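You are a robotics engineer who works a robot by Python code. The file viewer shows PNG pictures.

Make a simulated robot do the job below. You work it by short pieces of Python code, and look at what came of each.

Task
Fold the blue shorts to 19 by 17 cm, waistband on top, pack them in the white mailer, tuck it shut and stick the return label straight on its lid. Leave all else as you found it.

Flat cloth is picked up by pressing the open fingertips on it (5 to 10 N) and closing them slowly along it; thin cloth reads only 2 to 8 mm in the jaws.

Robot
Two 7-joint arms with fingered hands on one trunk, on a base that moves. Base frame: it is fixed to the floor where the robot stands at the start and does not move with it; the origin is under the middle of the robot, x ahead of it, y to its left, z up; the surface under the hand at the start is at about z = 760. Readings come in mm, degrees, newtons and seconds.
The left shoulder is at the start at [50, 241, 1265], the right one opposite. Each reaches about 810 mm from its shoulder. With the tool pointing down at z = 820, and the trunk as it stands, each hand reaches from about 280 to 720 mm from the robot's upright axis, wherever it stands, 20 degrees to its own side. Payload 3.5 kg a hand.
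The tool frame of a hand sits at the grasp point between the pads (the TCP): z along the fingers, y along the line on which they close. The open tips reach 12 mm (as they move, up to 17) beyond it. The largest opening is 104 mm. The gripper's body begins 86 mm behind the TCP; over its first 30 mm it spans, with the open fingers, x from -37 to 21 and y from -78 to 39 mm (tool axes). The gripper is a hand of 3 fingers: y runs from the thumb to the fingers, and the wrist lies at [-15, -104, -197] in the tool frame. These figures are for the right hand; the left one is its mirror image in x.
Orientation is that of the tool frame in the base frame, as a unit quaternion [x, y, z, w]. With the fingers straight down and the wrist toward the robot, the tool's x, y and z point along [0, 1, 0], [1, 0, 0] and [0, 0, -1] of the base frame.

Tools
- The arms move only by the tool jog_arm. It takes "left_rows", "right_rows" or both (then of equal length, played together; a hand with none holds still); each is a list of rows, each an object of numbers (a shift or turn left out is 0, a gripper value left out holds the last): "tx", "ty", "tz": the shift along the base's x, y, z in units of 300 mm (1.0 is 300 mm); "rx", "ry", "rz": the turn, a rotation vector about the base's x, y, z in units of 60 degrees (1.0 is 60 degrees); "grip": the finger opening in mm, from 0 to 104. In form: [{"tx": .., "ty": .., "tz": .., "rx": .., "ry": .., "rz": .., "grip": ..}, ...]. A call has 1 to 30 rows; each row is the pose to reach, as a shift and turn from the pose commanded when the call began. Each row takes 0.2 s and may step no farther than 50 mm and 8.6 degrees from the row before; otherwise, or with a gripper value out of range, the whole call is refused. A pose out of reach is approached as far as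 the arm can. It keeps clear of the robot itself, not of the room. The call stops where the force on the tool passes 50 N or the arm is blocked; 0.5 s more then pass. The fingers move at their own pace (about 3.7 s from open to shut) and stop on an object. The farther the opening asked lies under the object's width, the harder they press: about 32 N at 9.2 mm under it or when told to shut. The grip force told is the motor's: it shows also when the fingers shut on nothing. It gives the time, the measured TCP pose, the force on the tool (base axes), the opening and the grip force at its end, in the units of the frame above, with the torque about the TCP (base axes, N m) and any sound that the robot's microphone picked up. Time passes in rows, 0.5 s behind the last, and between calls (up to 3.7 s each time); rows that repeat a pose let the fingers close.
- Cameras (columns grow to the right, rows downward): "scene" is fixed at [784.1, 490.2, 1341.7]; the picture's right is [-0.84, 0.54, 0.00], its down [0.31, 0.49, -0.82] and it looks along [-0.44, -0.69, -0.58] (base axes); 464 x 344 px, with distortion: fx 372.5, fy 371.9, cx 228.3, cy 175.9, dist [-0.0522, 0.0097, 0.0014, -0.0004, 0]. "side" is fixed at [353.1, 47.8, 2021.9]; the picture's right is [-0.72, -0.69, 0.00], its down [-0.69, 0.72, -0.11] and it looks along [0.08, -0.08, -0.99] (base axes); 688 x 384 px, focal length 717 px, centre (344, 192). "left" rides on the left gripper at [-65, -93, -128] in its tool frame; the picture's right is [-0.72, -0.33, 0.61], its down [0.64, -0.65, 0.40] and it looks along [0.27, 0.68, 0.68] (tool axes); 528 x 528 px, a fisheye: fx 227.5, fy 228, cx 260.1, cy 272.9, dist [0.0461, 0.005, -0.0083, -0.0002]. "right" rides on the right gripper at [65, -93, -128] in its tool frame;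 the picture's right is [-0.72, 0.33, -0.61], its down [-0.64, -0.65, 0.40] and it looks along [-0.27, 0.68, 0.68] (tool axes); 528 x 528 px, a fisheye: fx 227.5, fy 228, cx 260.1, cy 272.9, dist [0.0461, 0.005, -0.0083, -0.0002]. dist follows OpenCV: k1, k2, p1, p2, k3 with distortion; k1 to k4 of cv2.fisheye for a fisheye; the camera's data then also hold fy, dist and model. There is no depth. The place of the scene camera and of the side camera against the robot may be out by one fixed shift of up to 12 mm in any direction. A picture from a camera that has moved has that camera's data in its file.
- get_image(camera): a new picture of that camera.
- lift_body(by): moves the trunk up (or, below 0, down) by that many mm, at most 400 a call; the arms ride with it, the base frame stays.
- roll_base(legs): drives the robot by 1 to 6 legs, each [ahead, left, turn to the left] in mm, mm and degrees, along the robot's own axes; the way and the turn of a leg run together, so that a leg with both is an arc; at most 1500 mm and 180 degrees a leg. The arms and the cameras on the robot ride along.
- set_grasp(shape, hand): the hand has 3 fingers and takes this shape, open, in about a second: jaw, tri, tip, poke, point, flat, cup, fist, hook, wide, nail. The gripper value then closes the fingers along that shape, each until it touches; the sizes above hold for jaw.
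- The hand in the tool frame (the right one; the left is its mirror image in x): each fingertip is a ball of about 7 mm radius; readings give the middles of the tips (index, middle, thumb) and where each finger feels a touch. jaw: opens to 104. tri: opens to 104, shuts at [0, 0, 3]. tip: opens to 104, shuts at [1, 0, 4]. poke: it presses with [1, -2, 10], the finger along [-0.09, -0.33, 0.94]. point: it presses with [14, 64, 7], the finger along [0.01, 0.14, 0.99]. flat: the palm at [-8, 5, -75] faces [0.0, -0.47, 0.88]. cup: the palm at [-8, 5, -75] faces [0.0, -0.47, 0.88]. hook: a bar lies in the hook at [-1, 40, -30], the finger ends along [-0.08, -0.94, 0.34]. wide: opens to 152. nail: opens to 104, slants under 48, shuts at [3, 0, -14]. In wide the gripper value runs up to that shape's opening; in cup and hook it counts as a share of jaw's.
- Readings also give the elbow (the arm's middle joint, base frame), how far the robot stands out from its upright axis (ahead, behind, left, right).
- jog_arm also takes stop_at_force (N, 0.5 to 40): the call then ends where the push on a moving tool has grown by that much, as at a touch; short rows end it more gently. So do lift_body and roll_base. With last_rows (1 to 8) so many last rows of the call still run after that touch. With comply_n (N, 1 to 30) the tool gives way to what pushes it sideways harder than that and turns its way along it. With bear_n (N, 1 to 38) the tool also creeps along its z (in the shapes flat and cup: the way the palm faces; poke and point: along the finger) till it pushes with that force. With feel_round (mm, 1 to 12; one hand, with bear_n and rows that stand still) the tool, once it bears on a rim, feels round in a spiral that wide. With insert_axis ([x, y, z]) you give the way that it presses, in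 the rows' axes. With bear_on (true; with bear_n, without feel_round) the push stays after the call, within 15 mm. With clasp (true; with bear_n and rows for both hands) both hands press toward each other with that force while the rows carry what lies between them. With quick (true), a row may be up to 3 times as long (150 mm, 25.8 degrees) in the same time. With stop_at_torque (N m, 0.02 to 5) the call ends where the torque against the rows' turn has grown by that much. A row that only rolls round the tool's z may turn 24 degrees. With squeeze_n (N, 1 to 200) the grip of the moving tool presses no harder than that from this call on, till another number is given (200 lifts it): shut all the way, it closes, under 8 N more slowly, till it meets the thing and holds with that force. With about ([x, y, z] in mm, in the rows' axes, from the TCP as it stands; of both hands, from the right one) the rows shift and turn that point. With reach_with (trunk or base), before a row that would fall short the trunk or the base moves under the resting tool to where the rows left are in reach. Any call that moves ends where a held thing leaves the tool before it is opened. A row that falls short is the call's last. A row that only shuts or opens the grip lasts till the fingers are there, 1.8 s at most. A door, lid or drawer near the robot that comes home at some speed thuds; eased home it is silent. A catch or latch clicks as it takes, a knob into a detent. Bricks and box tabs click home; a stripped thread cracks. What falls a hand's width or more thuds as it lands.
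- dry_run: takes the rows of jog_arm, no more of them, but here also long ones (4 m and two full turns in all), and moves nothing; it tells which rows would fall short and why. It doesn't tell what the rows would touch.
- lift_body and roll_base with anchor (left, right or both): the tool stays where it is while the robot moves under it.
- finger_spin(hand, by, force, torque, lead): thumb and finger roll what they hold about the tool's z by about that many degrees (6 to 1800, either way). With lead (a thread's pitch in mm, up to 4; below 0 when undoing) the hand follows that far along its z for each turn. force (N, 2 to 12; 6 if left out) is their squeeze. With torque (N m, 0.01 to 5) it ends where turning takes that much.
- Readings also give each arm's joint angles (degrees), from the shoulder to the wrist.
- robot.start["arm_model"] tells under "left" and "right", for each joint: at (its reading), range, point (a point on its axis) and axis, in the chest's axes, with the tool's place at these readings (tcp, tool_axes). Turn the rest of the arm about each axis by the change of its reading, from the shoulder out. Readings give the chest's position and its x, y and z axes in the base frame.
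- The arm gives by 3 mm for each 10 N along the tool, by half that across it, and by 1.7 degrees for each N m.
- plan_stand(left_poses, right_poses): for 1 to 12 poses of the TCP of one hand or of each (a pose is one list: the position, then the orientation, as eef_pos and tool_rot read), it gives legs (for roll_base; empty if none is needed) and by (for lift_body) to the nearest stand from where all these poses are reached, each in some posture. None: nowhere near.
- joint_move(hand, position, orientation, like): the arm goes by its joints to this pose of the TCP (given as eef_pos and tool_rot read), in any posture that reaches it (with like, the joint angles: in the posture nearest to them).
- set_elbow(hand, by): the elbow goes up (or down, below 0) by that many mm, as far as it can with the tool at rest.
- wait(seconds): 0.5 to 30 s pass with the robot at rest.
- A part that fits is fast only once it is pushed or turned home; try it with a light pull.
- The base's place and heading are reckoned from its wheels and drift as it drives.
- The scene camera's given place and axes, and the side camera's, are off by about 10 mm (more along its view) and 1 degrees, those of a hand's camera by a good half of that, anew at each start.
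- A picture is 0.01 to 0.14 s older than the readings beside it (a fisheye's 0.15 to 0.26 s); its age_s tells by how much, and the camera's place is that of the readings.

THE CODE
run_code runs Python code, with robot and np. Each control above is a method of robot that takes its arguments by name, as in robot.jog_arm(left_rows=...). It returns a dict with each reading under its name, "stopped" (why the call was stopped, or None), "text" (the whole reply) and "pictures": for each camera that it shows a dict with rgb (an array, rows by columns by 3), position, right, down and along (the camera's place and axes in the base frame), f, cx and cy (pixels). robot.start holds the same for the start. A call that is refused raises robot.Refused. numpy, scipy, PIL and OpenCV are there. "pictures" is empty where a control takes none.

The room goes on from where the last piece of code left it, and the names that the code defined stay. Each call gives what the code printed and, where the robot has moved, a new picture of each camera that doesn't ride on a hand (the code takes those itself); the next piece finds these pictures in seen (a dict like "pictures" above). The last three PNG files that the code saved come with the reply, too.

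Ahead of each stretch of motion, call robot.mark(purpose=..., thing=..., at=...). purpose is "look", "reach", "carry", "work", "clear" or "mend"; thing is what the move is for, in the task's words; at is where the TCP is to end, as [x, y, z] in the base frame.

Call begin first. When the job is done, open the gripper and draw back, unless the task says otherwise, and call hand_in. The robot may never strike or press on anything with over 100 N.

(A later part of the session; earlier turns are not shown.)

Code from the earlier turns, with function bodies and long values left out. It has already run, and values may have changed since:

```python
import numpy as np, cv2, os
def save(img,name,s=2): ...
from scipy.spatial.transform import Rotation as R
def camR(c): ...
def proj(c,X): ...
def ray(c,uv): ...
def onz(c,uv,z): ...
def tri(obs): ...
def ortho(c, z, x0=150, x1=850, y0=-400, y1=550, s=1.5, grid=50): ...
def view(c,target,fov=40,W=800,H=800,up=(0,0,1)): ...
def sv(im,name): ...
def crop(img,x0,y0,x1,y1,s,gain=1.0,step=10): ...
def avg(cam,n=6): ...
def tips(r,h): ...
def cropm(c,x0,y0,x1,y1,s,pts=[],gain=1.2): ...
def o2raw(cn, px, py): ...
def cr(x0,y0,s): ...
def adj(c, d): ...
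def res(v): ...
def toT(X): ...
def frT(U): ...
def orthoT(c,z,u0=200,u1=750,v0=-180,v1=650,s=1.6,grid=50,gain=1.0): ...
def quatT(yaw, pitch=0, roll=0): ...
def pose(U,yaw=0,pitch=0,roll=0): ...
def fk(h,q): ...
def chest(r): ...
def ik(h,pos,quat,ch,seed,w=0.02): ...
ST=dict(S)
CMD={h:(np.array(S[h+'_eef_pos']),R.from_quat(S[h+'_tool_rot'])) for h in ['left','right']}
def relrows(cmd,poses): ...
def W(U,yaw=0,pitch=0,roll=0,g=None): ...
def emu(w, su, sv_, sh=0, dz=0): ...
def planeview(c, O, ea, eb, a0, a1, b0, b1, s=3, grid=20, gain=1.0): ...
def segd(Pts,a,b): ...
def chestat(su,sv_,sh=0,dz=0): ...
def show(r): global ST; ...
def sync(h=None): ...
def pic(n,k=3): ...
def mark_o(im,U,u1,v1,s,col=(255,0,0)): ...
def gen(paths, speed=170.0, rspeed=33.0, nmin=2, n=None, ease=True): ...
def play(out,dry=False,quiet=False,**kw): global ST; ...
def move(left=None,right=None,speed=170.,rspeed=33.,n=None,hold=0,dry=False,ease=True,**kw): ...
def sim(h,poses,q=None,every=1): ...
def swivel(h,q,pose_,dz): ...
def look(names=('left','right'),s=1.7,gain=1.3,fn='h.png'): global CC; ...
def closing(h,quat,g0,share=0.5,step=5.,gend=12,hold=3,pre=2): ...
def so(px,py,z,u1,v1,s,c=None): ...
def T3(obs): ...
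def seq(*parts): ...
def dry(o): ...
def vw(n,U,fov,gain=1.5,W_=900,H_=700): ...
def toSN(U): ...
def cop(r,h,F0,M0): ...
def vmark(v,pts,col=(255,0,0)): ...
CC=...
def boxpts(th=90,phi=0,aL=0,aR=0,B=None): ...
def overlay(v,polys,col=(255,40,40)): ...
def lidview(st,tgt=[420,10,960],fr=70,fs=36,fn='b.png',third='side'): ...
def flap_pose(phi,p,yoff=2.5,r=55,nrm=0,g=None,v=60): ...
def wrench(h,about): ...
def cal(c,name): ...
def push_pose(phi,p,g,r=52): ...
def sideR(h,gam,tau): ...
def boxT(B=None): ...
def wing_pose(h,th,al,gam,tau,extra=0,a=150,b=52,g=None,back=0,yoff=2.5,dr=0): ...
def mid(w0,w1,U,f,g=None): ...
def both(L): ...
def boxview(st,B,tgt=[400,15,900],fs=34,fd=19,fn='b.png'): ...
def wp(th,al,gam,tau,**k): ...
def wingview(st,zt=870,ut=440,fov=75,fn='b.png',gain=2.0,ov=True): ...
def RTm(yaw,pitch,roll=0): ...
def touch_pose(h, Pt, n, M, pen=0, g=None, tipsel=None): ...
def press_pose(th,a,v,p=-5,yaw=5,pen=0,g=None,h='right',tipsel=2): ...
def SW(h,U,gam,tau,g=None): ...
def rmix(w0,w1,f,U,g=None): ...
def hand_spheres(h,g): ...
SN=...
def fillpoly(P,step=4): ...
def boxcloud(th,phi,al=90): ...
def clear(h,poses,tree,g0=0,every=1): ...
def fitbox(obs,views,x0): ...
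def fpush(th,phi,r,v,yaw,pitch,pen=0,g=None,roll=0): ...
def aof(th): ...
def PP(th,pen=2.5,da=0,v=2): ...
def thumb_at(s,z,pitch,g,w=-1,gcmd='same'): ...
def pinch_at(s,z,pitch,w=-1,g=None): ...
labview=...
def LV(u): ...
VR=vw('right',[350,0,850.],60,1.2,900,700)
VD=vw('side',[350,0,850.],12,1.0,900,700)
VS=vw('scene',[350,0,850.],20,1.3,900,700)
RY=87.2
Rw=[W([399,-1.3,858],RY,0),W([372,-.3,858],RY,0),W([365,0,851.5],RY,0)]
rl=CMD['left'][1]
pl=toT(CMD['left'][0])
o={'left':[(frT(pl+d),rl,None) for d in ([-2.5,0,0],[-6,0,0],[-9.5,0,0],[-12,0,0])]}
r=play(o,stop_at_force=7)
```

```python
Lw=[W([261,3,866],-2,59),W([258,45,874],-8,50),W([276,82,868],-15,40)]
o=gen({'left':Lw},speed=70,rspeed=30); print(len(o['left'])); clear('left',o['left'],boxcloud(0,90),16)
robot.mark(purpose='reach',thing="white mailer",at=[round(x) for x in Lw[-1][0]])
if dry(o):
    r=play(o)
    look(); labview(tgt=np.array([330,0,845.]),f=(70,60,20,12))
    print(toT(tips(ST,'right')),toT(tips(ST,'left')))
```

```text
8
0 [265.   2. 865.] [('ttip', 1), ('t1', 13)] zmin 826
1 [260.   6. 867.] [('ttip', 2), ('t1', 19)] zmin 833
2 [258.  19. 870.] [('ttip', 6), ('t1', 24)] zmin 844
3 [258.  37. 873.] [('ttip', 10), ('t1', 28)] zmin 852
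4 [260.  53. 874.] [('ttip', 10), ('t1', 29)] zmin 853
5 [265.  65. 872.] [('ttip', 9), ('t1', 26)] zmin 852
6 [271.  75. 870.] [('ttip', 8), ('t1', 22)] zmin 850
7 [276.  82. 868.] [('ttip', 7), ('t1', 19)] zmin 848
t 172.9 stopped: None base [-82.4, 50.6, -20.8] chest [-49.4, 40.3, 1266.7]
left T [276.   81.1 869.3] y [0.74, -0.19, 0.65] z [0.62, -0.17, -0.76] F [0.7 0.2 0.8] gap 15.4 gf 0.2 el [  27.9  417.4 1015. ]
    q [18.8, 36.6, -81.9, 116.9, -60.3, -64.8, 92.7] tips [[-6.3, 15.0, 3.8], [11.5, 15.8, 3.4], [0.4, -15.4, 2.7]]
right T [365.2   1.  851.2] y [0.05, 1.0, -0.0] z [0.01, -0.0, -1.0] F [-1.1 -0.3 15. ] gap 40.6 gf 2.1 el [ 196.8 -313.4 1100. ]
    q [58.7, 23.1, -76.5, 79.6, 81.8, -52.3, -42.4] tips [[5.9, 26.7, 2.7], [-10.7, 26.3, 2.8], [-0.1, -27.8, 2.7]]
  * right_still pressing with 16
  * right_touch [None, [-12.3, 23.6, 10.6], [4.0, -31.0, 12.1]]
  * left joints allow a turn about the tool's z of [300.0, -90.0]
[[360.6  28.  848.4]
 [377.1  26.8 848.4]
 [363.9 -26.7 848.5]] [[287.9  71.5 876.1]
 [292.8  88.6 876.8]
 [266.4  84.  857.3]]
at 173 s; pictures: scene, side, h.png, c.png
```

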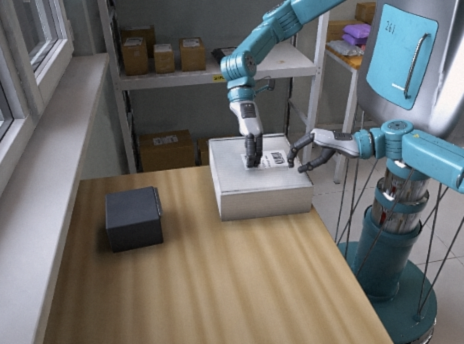

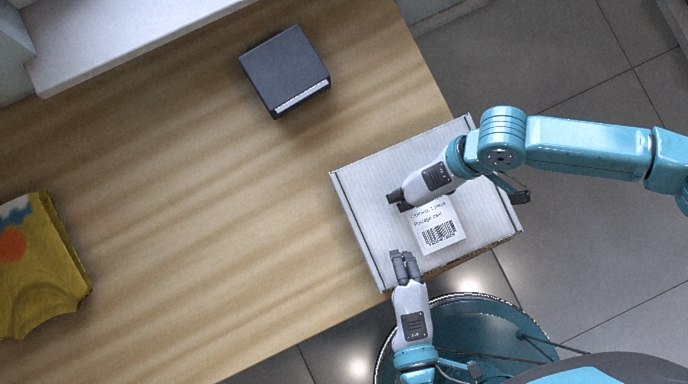

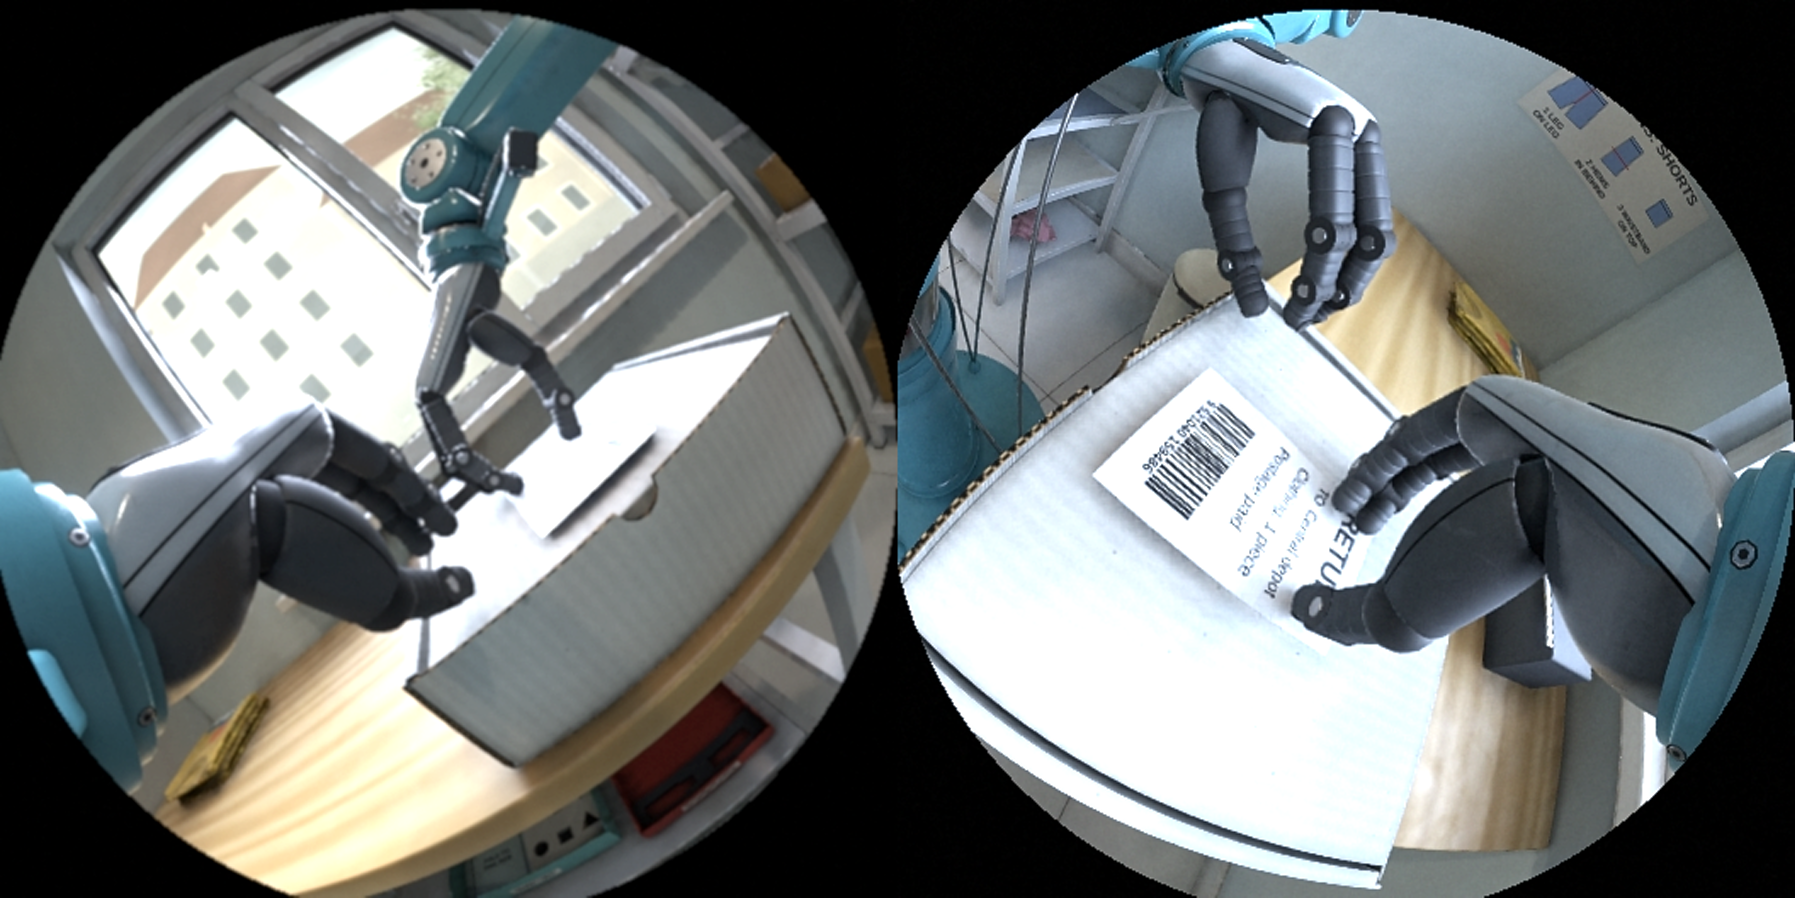

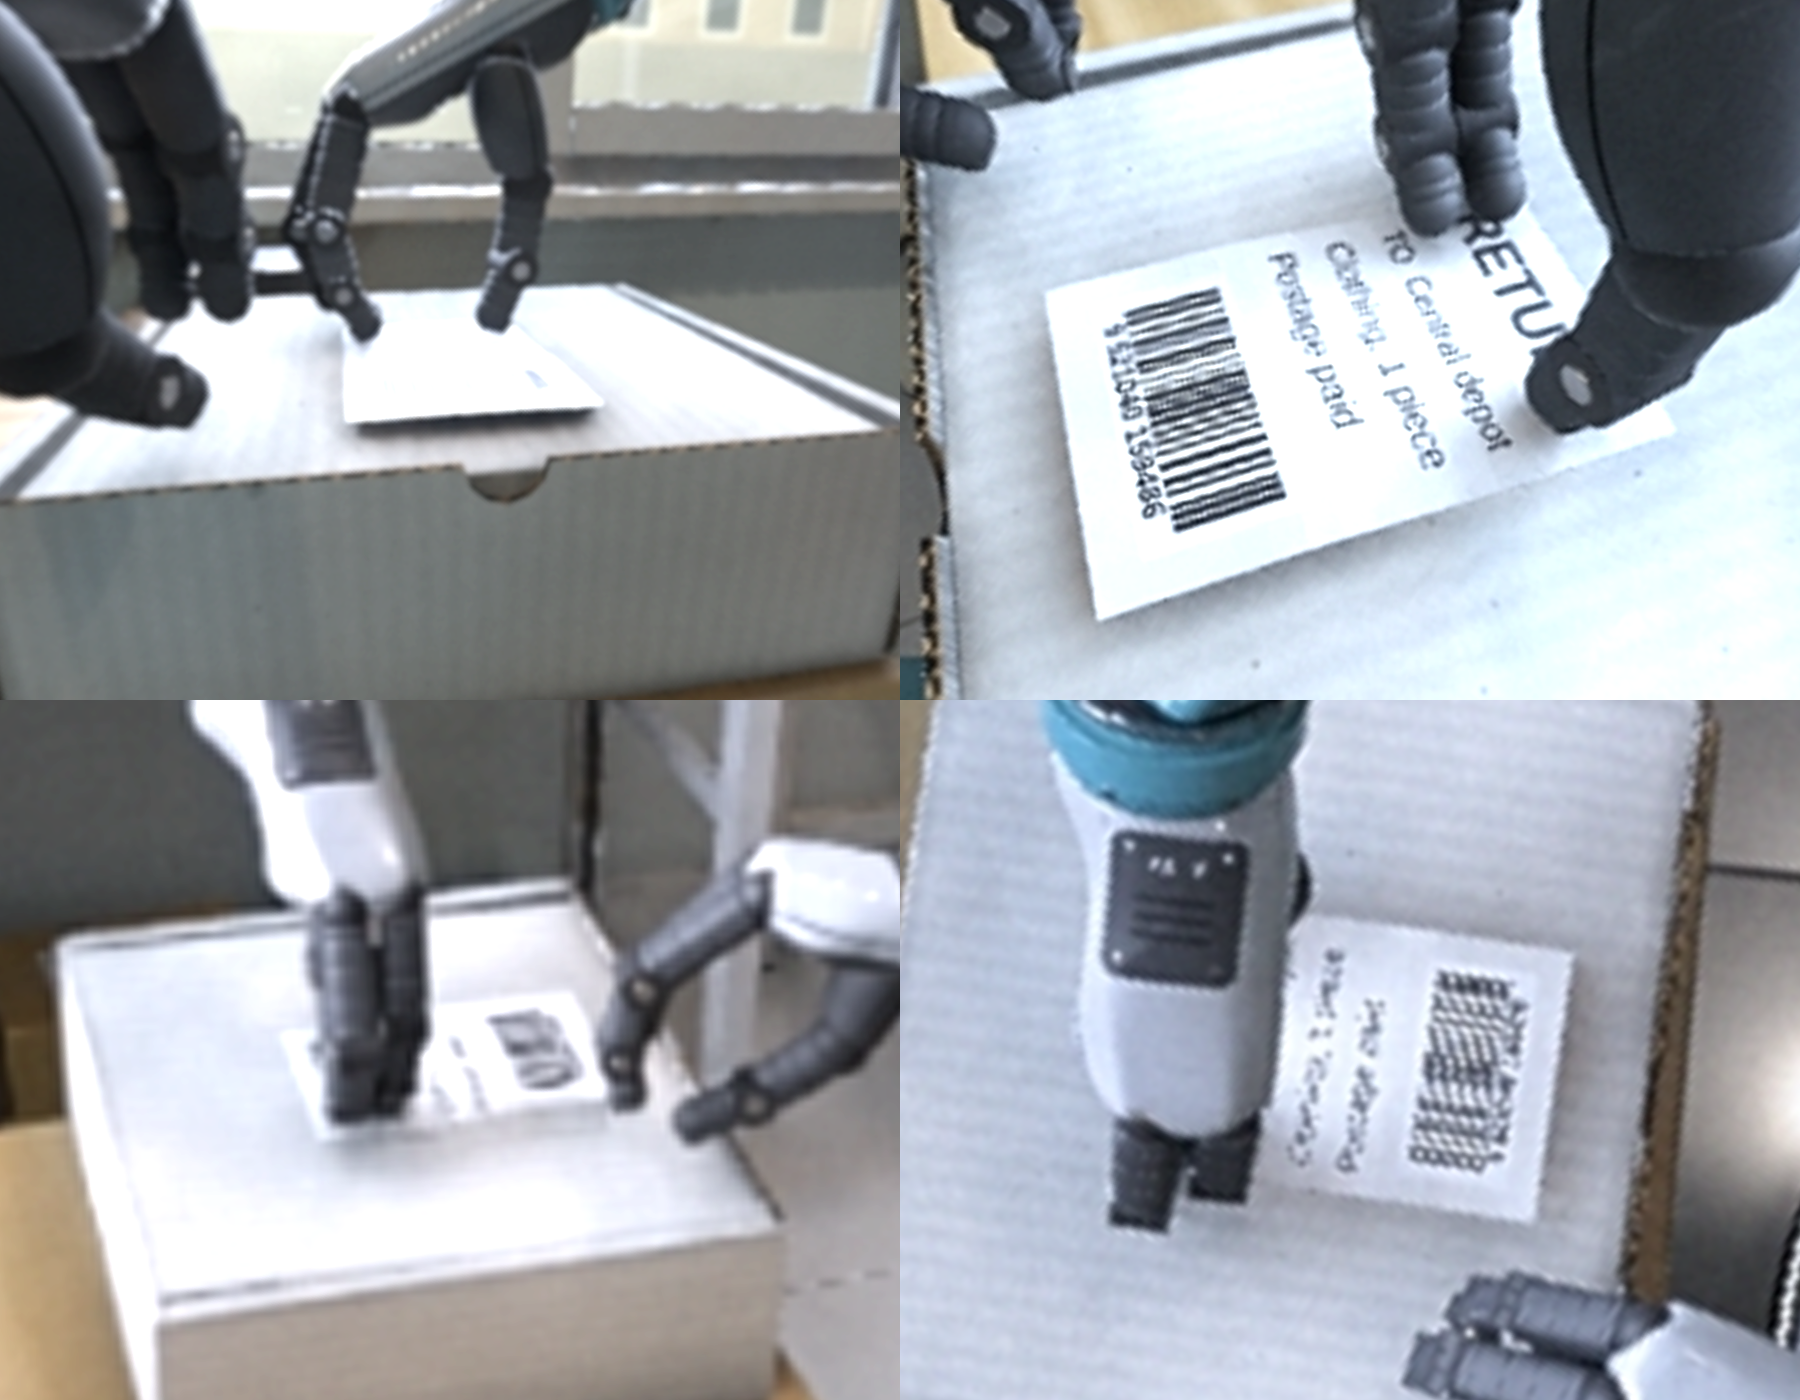

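```python
rl=CMD['left'][1]; pl=toT(CMD['left'][0])
robot.mark(purpose='work',thing="white mailer",at=[round(x) for x in frT(pl+[4,0,-16])])
o={'left':[(frT(pl+d),rl,None) for d in ([2,0,-5],[3.5,0,-10],[4,0,-13.5],[4,0,-16])]}
r=play(o)
print(toT(tips(ST,'left')))
look()
VR0=vw('right',[330,0,840.],70,1.0,900,800); OR0=orthoT(CC['right'],838.5,240,420,-70,70,s=5,grid=20,gain=0.9)
sv(OR0,'c.png')
```

```text
t 174.3 stopped: None base [-82.4, 50.7, -20.8] chest [-49.7, 40.6, 1266.8]
left T [279.6  81.  855.6] y [0.74, -0.19, 0.65] z [0.62, -0.17, -0.76] F [-1.2  1.2  7.3] gap 15.3 gf 0.0 el [  27.5  413.  1012. ]
    q [18.5, 35.7, -81.7, 113.4, -61.8, -63.4, 95.3] tips [[-6.3, 15.0, 3.8], [11.5, 15.8, 3.4], [-0.7, -13.3, 1.3]]
right T [365.2   1.  851.2] y [0.05, 1.0, -0.0] z [0.01, -0.0, -1.0] F [-0.7 -0.8 14.9] gap 40.6 gf 2.0 el [ 196.8 -313.4 1100. ]
    q [58.7, 23.1, -76.5, 79.6, 81.8, -52.3, -42.4] tips [[5.9, 26.7, 2.7], [-12.0, 26.3, 4.0], [-0.1, -27.8, 2.7]]
  * left_touch [None, None, [-4.3, -15.3, 10.4]]
  * right_still pressing with 16
  * right_touch [None, [-12.2, 23.8, 11.2], [4.1, -30.6, 11.9]]
  * left joints allow a turn about the tool's z of [130.0, -100.0]
[[291.5  71.4 862.5]
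 [296.4  88.5 863.1]
 [270.4  82.6 846. ]]
at 174 s; pictures: scene, side, h.png, c.png
```

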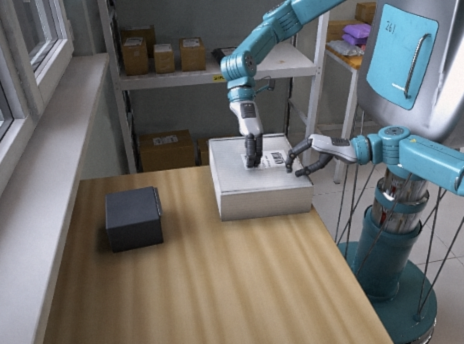

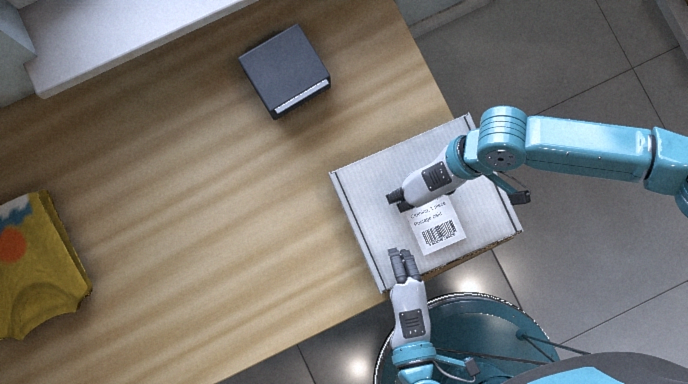

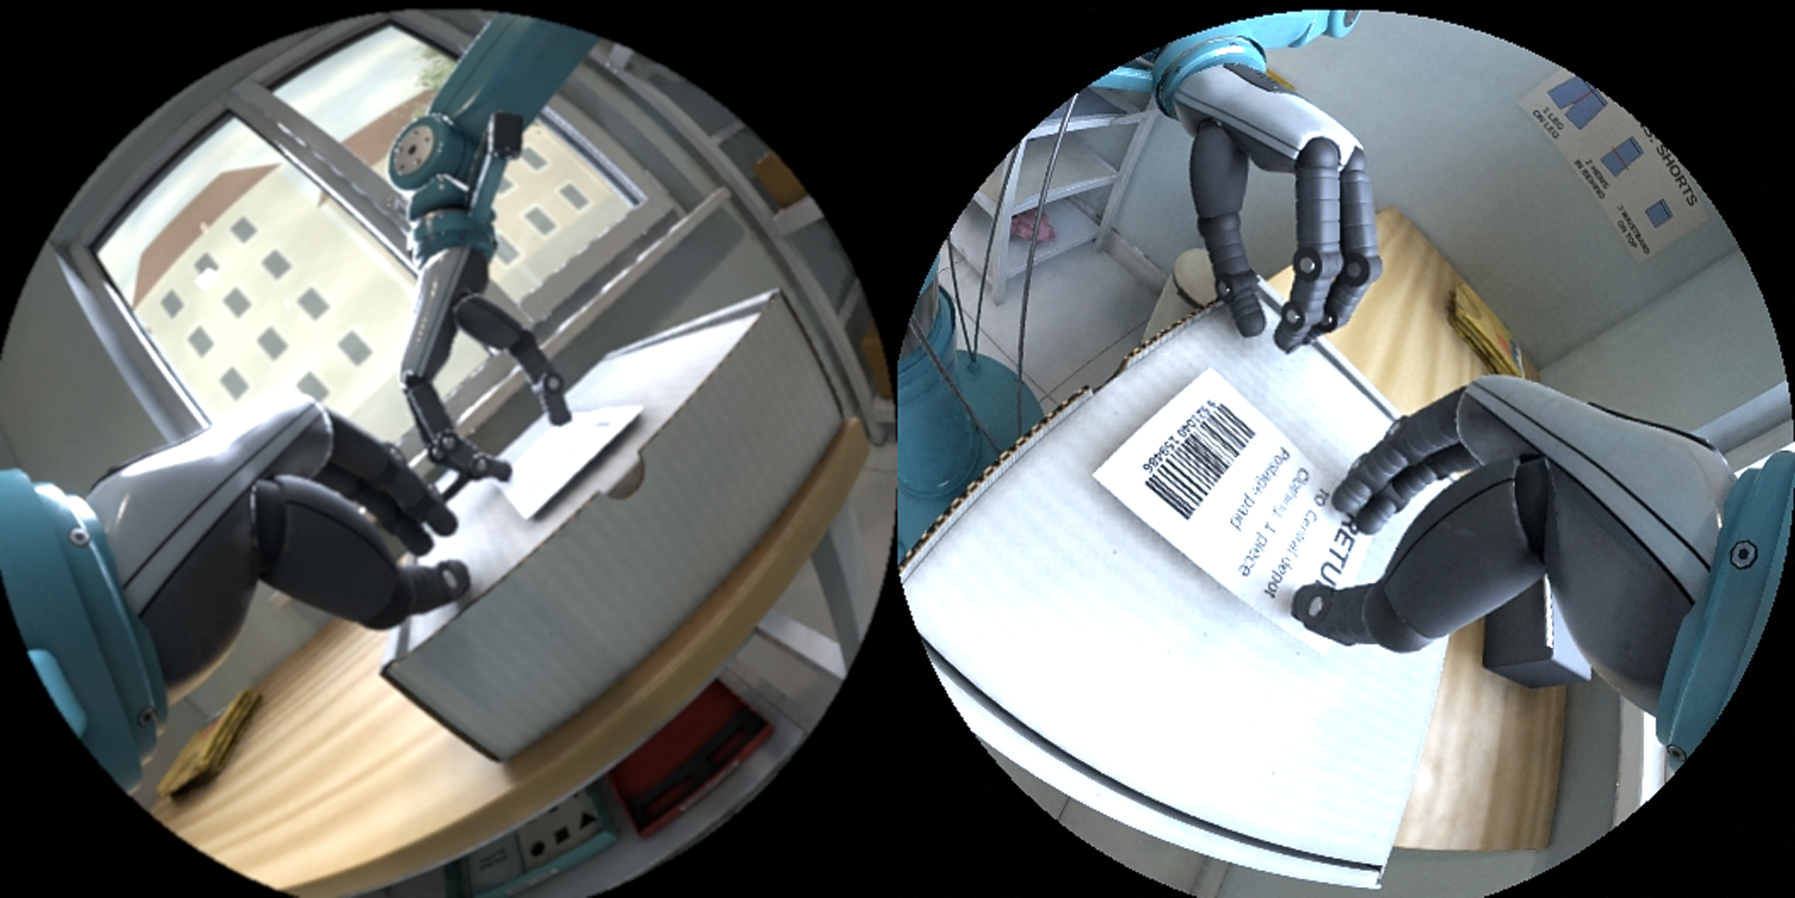

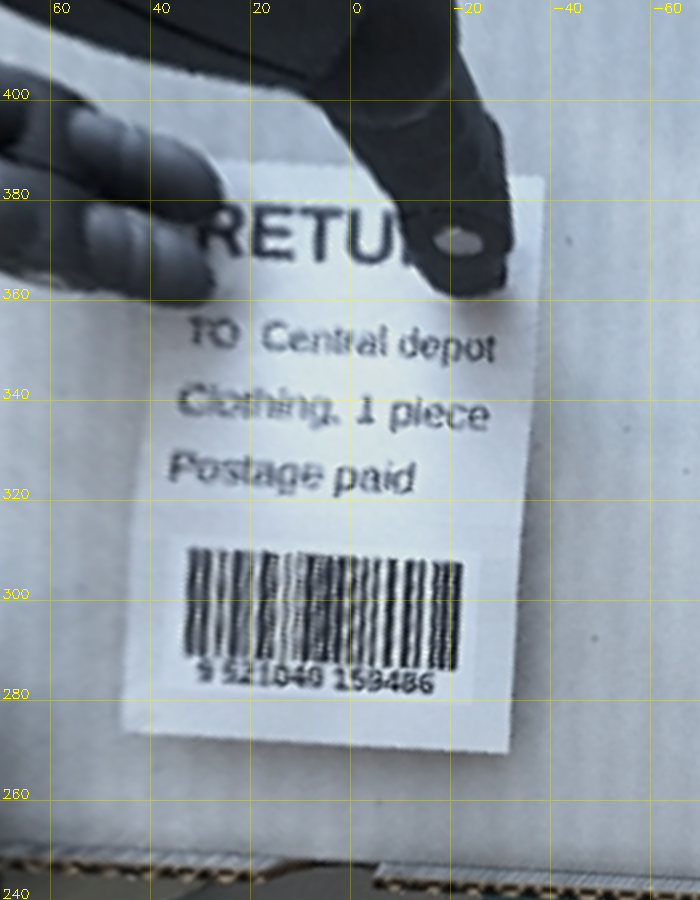

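```python
sync('right'); rr=CMD['right'][1]; pr=toT(CMD['right'][0])
eL=np.array([np.cos(np.radians(-2.8)),np.sin(np.radians(-2.8)),0])
robot.mark(purpose='work',thing="return label",at=[round(x) for x in frT(pr+16*eL)])
o={'right':[(frT(pr+d*eL),rr,None) for d in (1,5,10,14,17)]}
r=play(o,bear_n=8)
print(toT(tips(ST,'right')),toT(tips(ST,'left')))
look()
OR1=orthoT(CC['right'],838.5,240,420,-70,70,s=5,grid=20,gain=0.9)
sv(np.hstack([OR0,OR1]),'c.png')
```

```text
t 175.8 stopped: None base [-82.3, 50.6, -20.8] chest [-49.5, 40.4, 1266.7]
left T [280.9  81.3 856.9] y [0.74, -0.19, 0.65] z [0.63, -0.18, -0.76] F [ 1.3  0.4 10.3] gap 15.6 gf 0.0 el [  27.1  413.9 1012. ]
    q [18.6, 35.7, -81.6, 113.5, -61.9, -63.3, 95.5] tips [[-6.3, 15.0, 3.8], [11.5, 15.8, 3.4], [-0.2, -13.5, 3.3]]
right T [380.    0.1 851.2] y [0.05, 1.0, -0.0] z [0.0, -0.0, -1.0] F [-3.4 -0.7  7.2] gap 40.2 gf 0.2 el [ 201.4 -303.1 1102. ]
    q [59.5, 21.1, -75.5, 74.7, 84.1, -53.6, -45.9] tips [[5.9, 26.7, 2.7], [-10.9, 26.2, 3.6], [2.9, -25.6, 3.5]]
  * left_touch [None, None, [-3.7, -17.3, 11.3]]
  * right_touch [[8.3, 28.0, 10.9], [-15.0, 23.6, 11.0], [4.1, -27.8, 12.6]]
  * right joints allow a turn about the tool's z of [160.0, -50.0]
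  synced right 2.2
[[375.4  27.  848.4]
 [392.1  25.7 847.5]
 [375.9 -25.4 847.8]] [[292.7  71.7 863.8]
 [297.6  88.8 864.4]
 [273.   83.  845.6]]
at 176 s; pictures: scene, side, h.png, c.png
```

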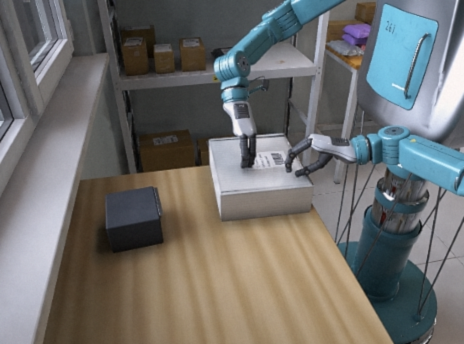

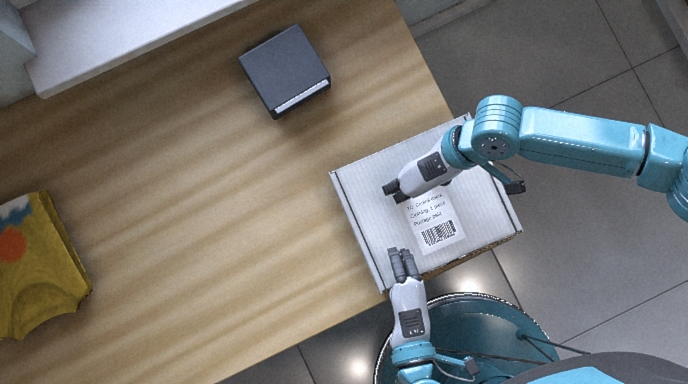

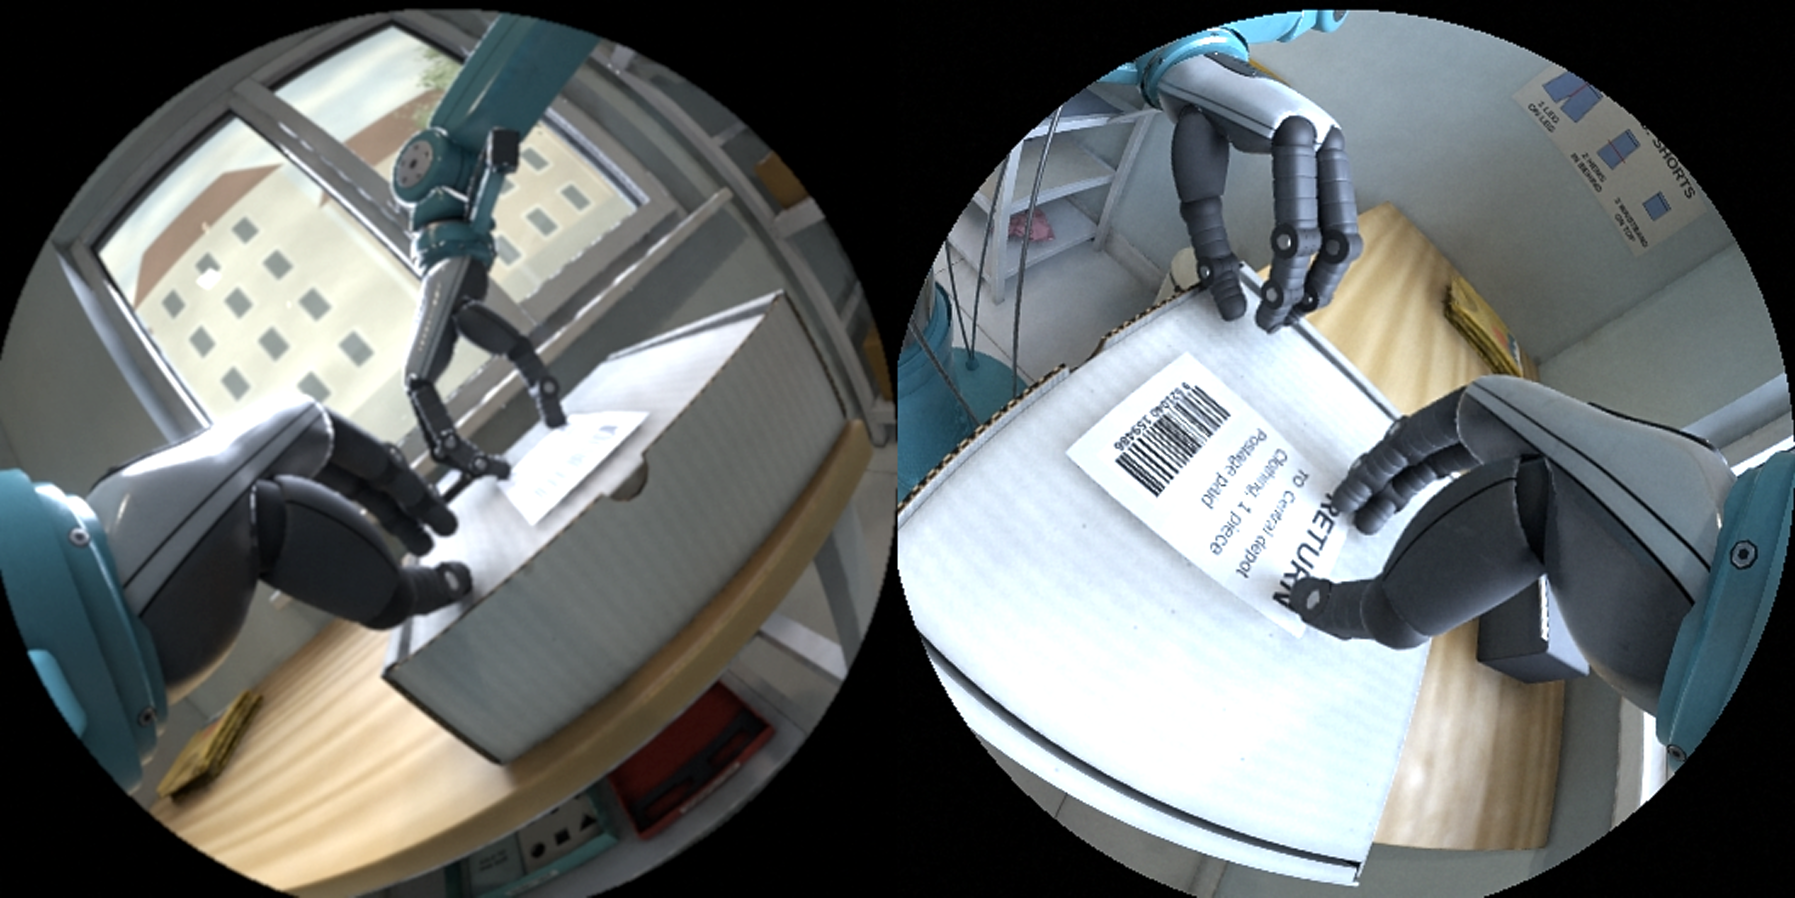

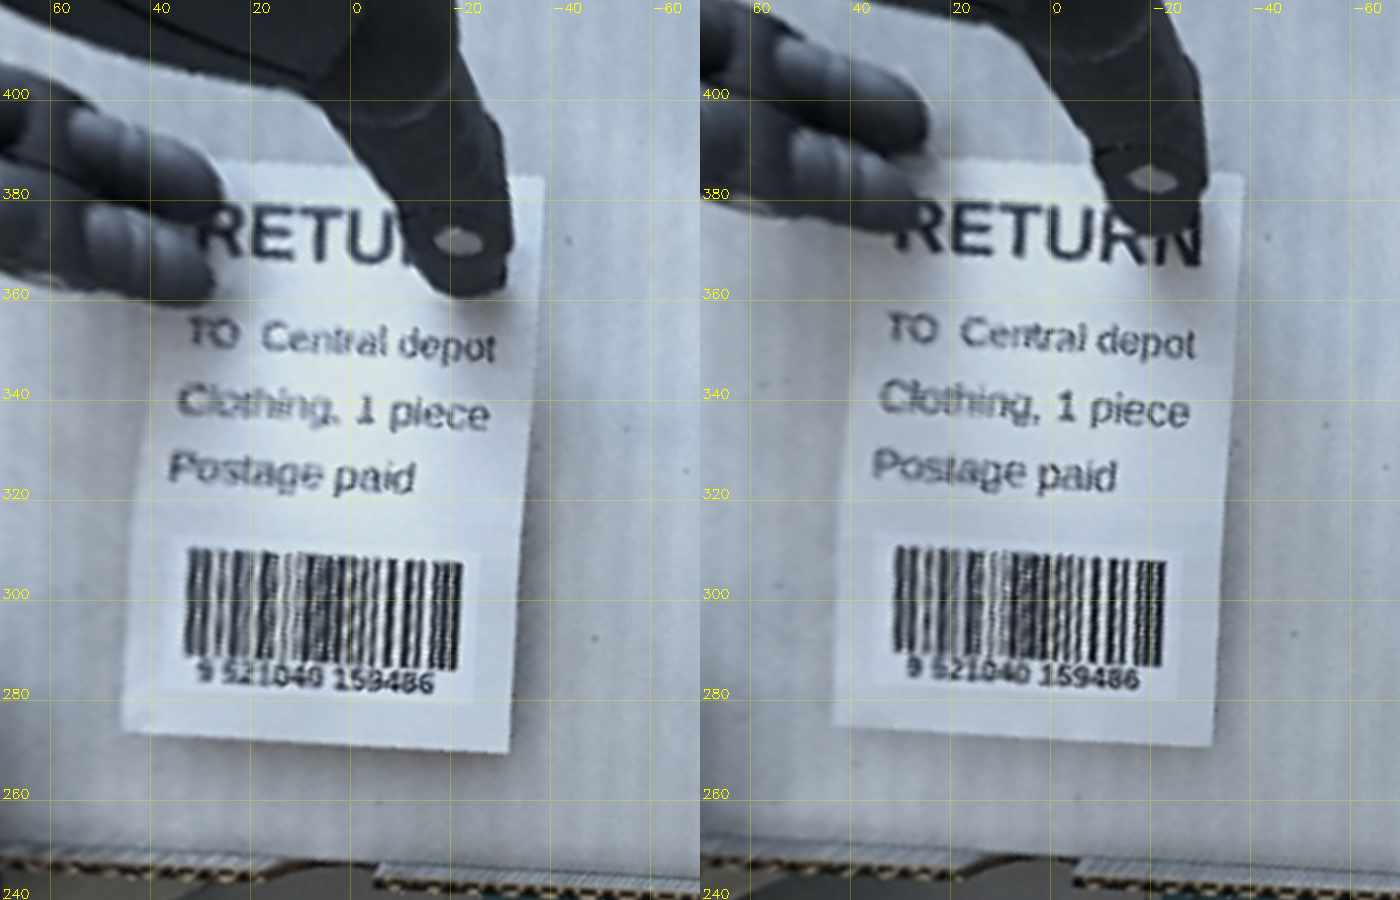

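```python
def hh(pR,roR,gR):
    SL=hand_spheres('left',16); SR=hand_spheres('right',gR)
    A=np.array(ST['left_eef_pos'])+R.from_quat(ST['left_tool_rot']).apply(SL[:,:3]); B_=pR+roR.apply(SR[:,:3])
    D=np.linalg.norm(A[:,None]-B_[None],axis=2)-SL[:,3,None]-SR[None,:,3]; i,j=np.unravel_index(D.argmin(),D.shape); return SN[i],SN[j],round(D.min(),1)
rr=CMD['right'][1]; pr=toT(CMD['right'][0])
for g,dv in ((40,0),(40,-5),(30,-3),(26,-2)):
    print(g,dv,[hh(frT(pr-d*eL+[0,dv,-0.02*d]),rr,g) for d in (70,85,99)])
o={'right':[(frT(pr-d*eL+[0,-3,0]),rr,None) for d in (30,60,99)]}; print(dry(o))
```

```text
40 0 [('i1', 'i2', np.float64(16.1)), ('i1', 'i2', np.float64(11.0)), ('i1', 'm2', np.float64(12.3))]
40 -5 [('i1', 'i2', np.float64(20.6)), ('i1', 'i2', np.float64(16.0)), ('i1', 'm2', np.float64(17.1))]
30 -3 [('i1', 'i2', np.float64(21.4)), ('i1', 'i2', np.float64(16.9)), ('i1', 'm2', np.float64(18.1))]
26 -2 [('i1', 'i2', np.float64(21.6)), ('i1', 'i2', np.float64(17.1)), ('i1', 'm2', np.float64(18.2))]
True
at 176 s; pictures: scene, side
```

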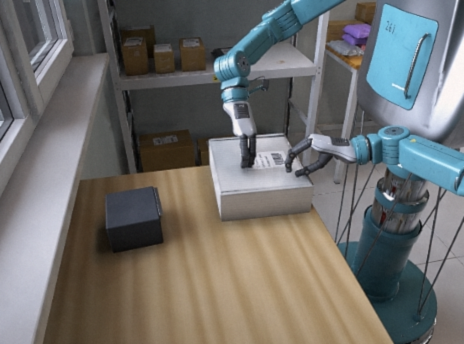

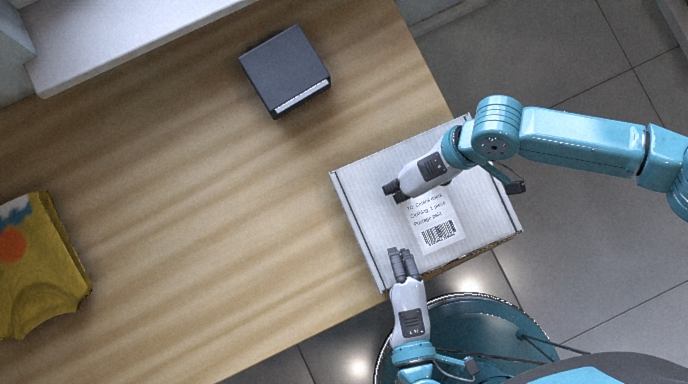

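```python
ds=np.concatenate([[0,2],np.linspace(7,100,17),[101]])
rows=[(frT(pr-d*eL+[0,-3*min(1,d/50),-0.018*d]),rr,None) for d in ds]
robot.mark(purpose='work',thing="return label",at=[round(x) for x in rows[-1][0]])
r=play({'right':rows},bear_n=13)
print(toT(tips(ST,'right')),toT(tips(ST,'left')))
look(); labview(tgt=np.array([330,0,845.]),f=(70,70,20,12))
```

```text
t 180.4 stopped: None base [-82.4, 50.6, -20.8] chest [-49.8, 40.6, 1266.8]
left T [278.4  81.3 858.3] y [0.74, -0.19, 0.65] z [0.62, -0.18, -0.76] F [-4.7  2.2 14.2] gap 16.0 gf 0.0 el [  26.7  414.8 1013. ]
    q [18.5, 36.0, -81.6, 114.2, -61.5, -63.4, 95.0] tips [[-6.3, 15.0, 3.8], [11.5, 15.8, 3.4], [0.2, -16.8, 3.2]]
right T [282.9   2.7 849.4] y [0.05, 1.0, 0.01] z [0.01, 0.01, -1.0] F [ 4.6 -0.6 15.2] gap 37.1 gf 1.1 el [ 166.1 -350.8 1085. ]
    q [52.6, 30.8, -78.7, 100.7, 67.5, -50.3, -25.4] tips [[4.7, 24.7, 3.7], [-10.9, 26.2, 3.6], [-2.5, -26.4, 2.2]]
  * left_touch [None, None, [-3.9, -18.4, 12.0]]
  * right_touch [[9.0, 26.5, 11.6], None, [0.8, -30.6, 11.3]]
  * right joints allow a turn about the tool's z of [130.0, -160.0]
  synced right 3.9
[[279.5  27.6 845.9]
 [295.2  28.4 846.1]
 [284.1 -23.8 847. ]] [[290.3  71.7 865.2]
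 [295.2  88.8 865.8]
 [268.   84.  845. ]]
at 180 s; pictures: scene, side, h.png, c.png
```

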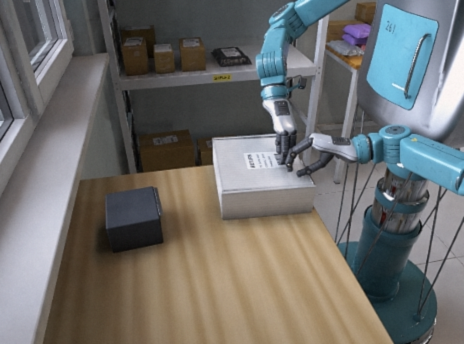

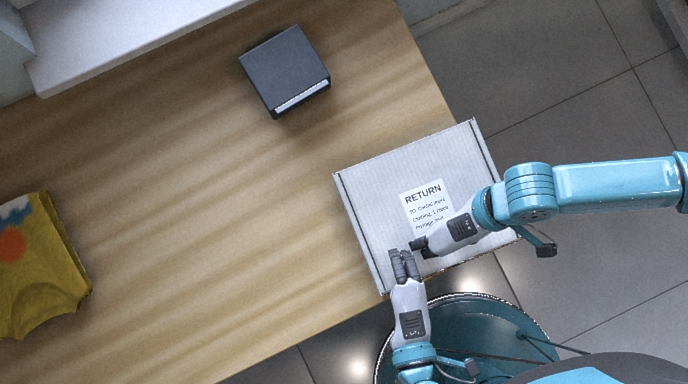

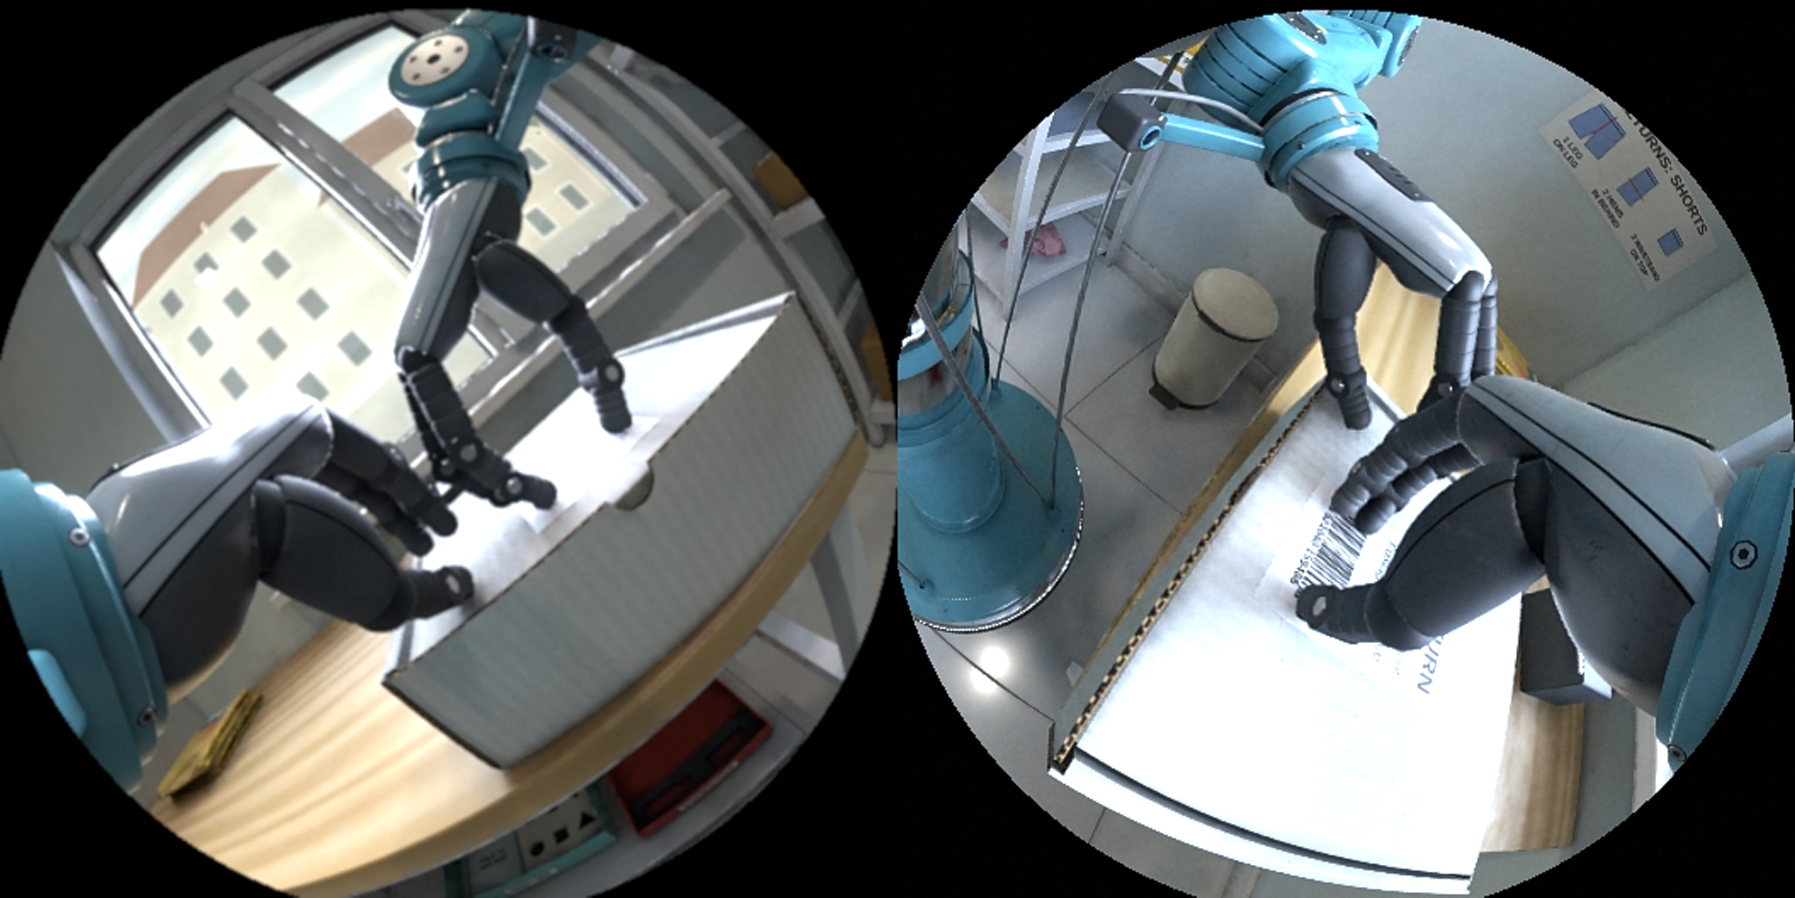

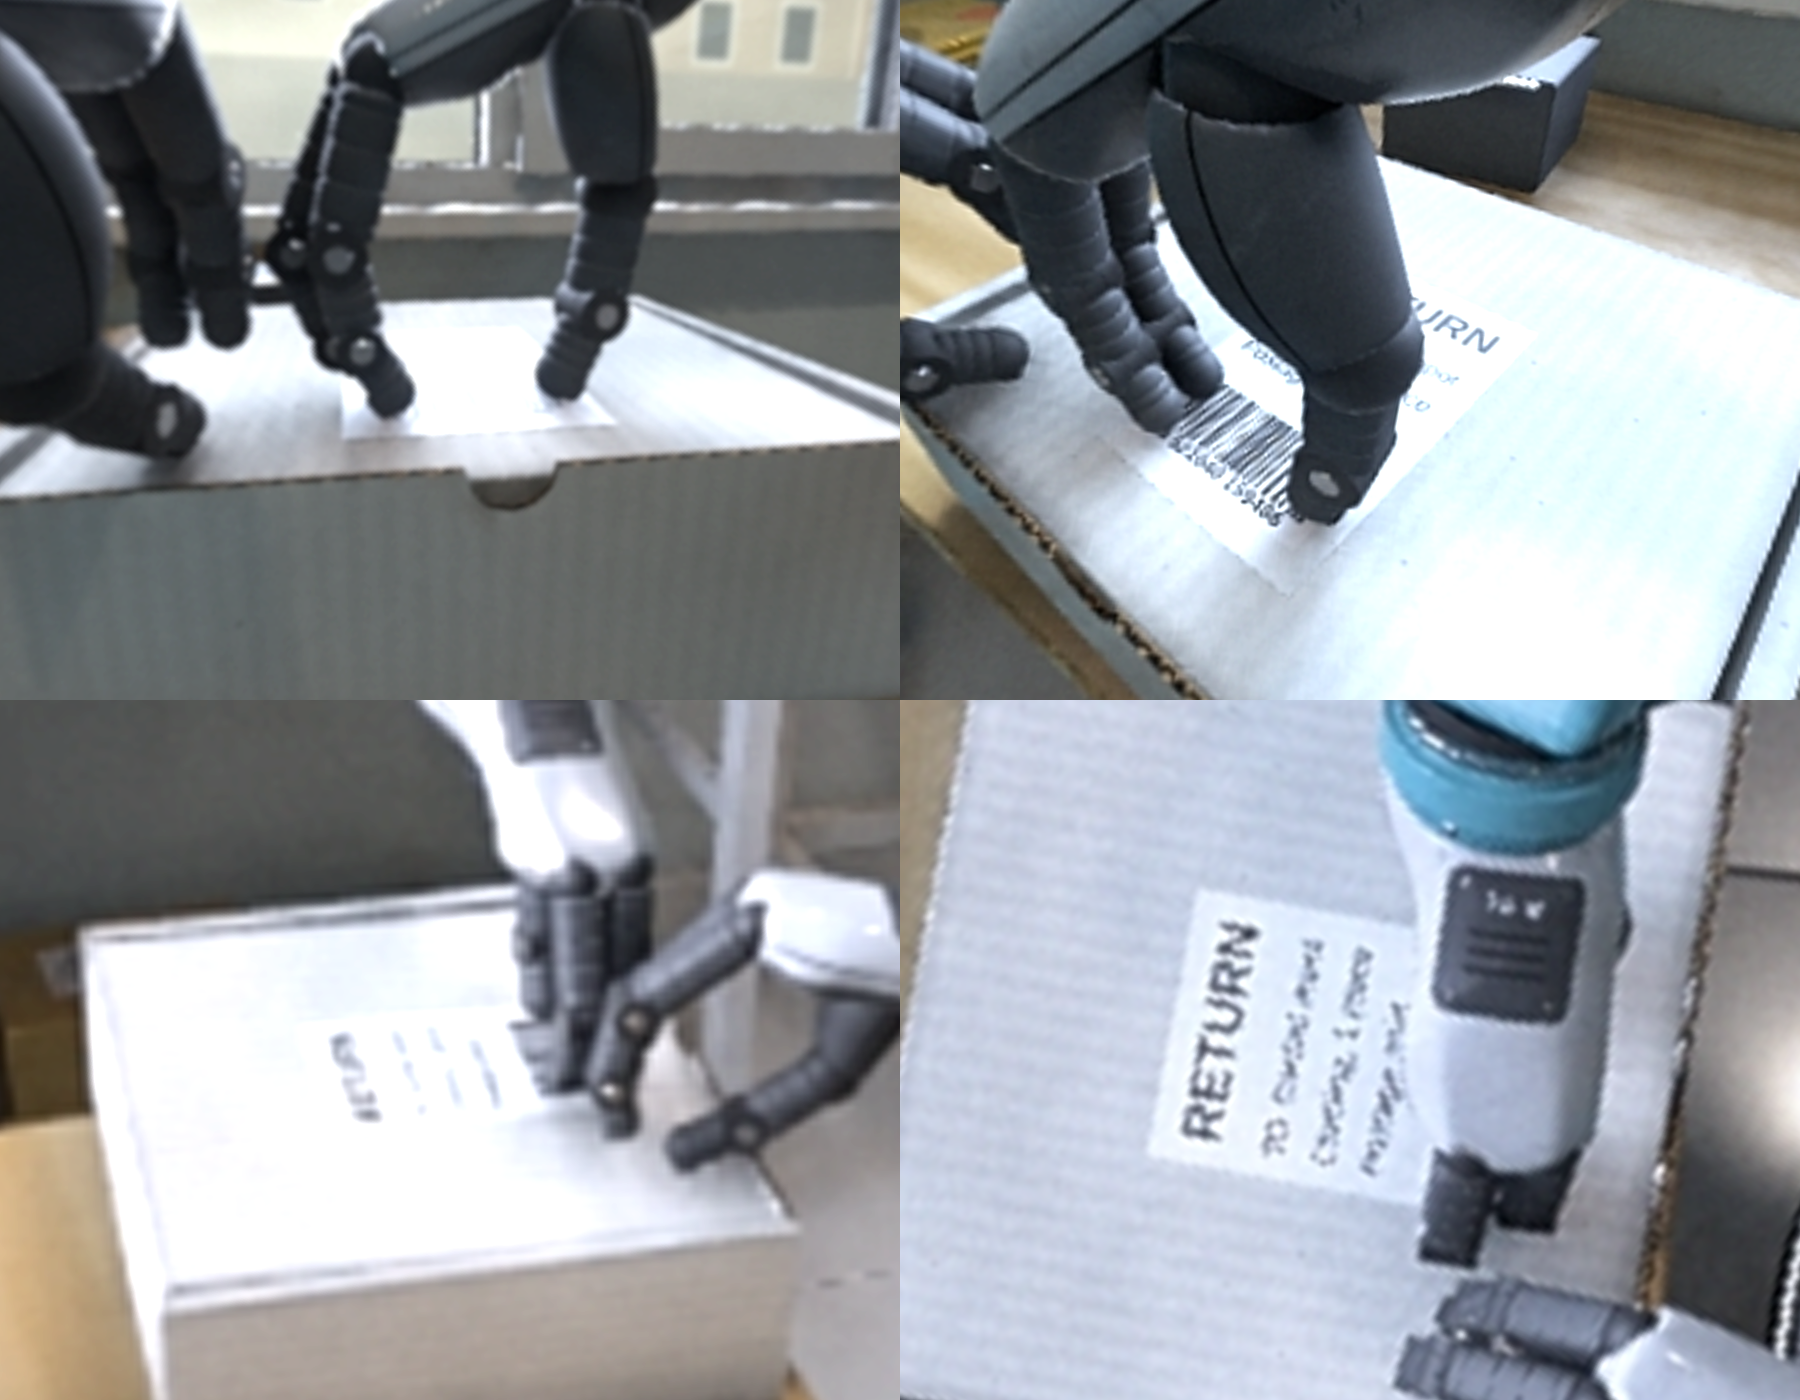

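```python
a=orthoT(CC['side'],841,200,500,-170,170,s=2.7,grid=50); b=orthoT(CC['side'],760,200,500,-170,170,s=2.7,grid=50)
sv(np.hstack([a,b]),'o.png')
sv(np.hstack([vw('left',[240,-20,790],95,1.6,950,700)['rgb'],vw('right',[260,-90,800],70,1.0,950,700)['rgb']]),'c.png')
```

```text
at 180 s; pictures: o.png, c.png
```

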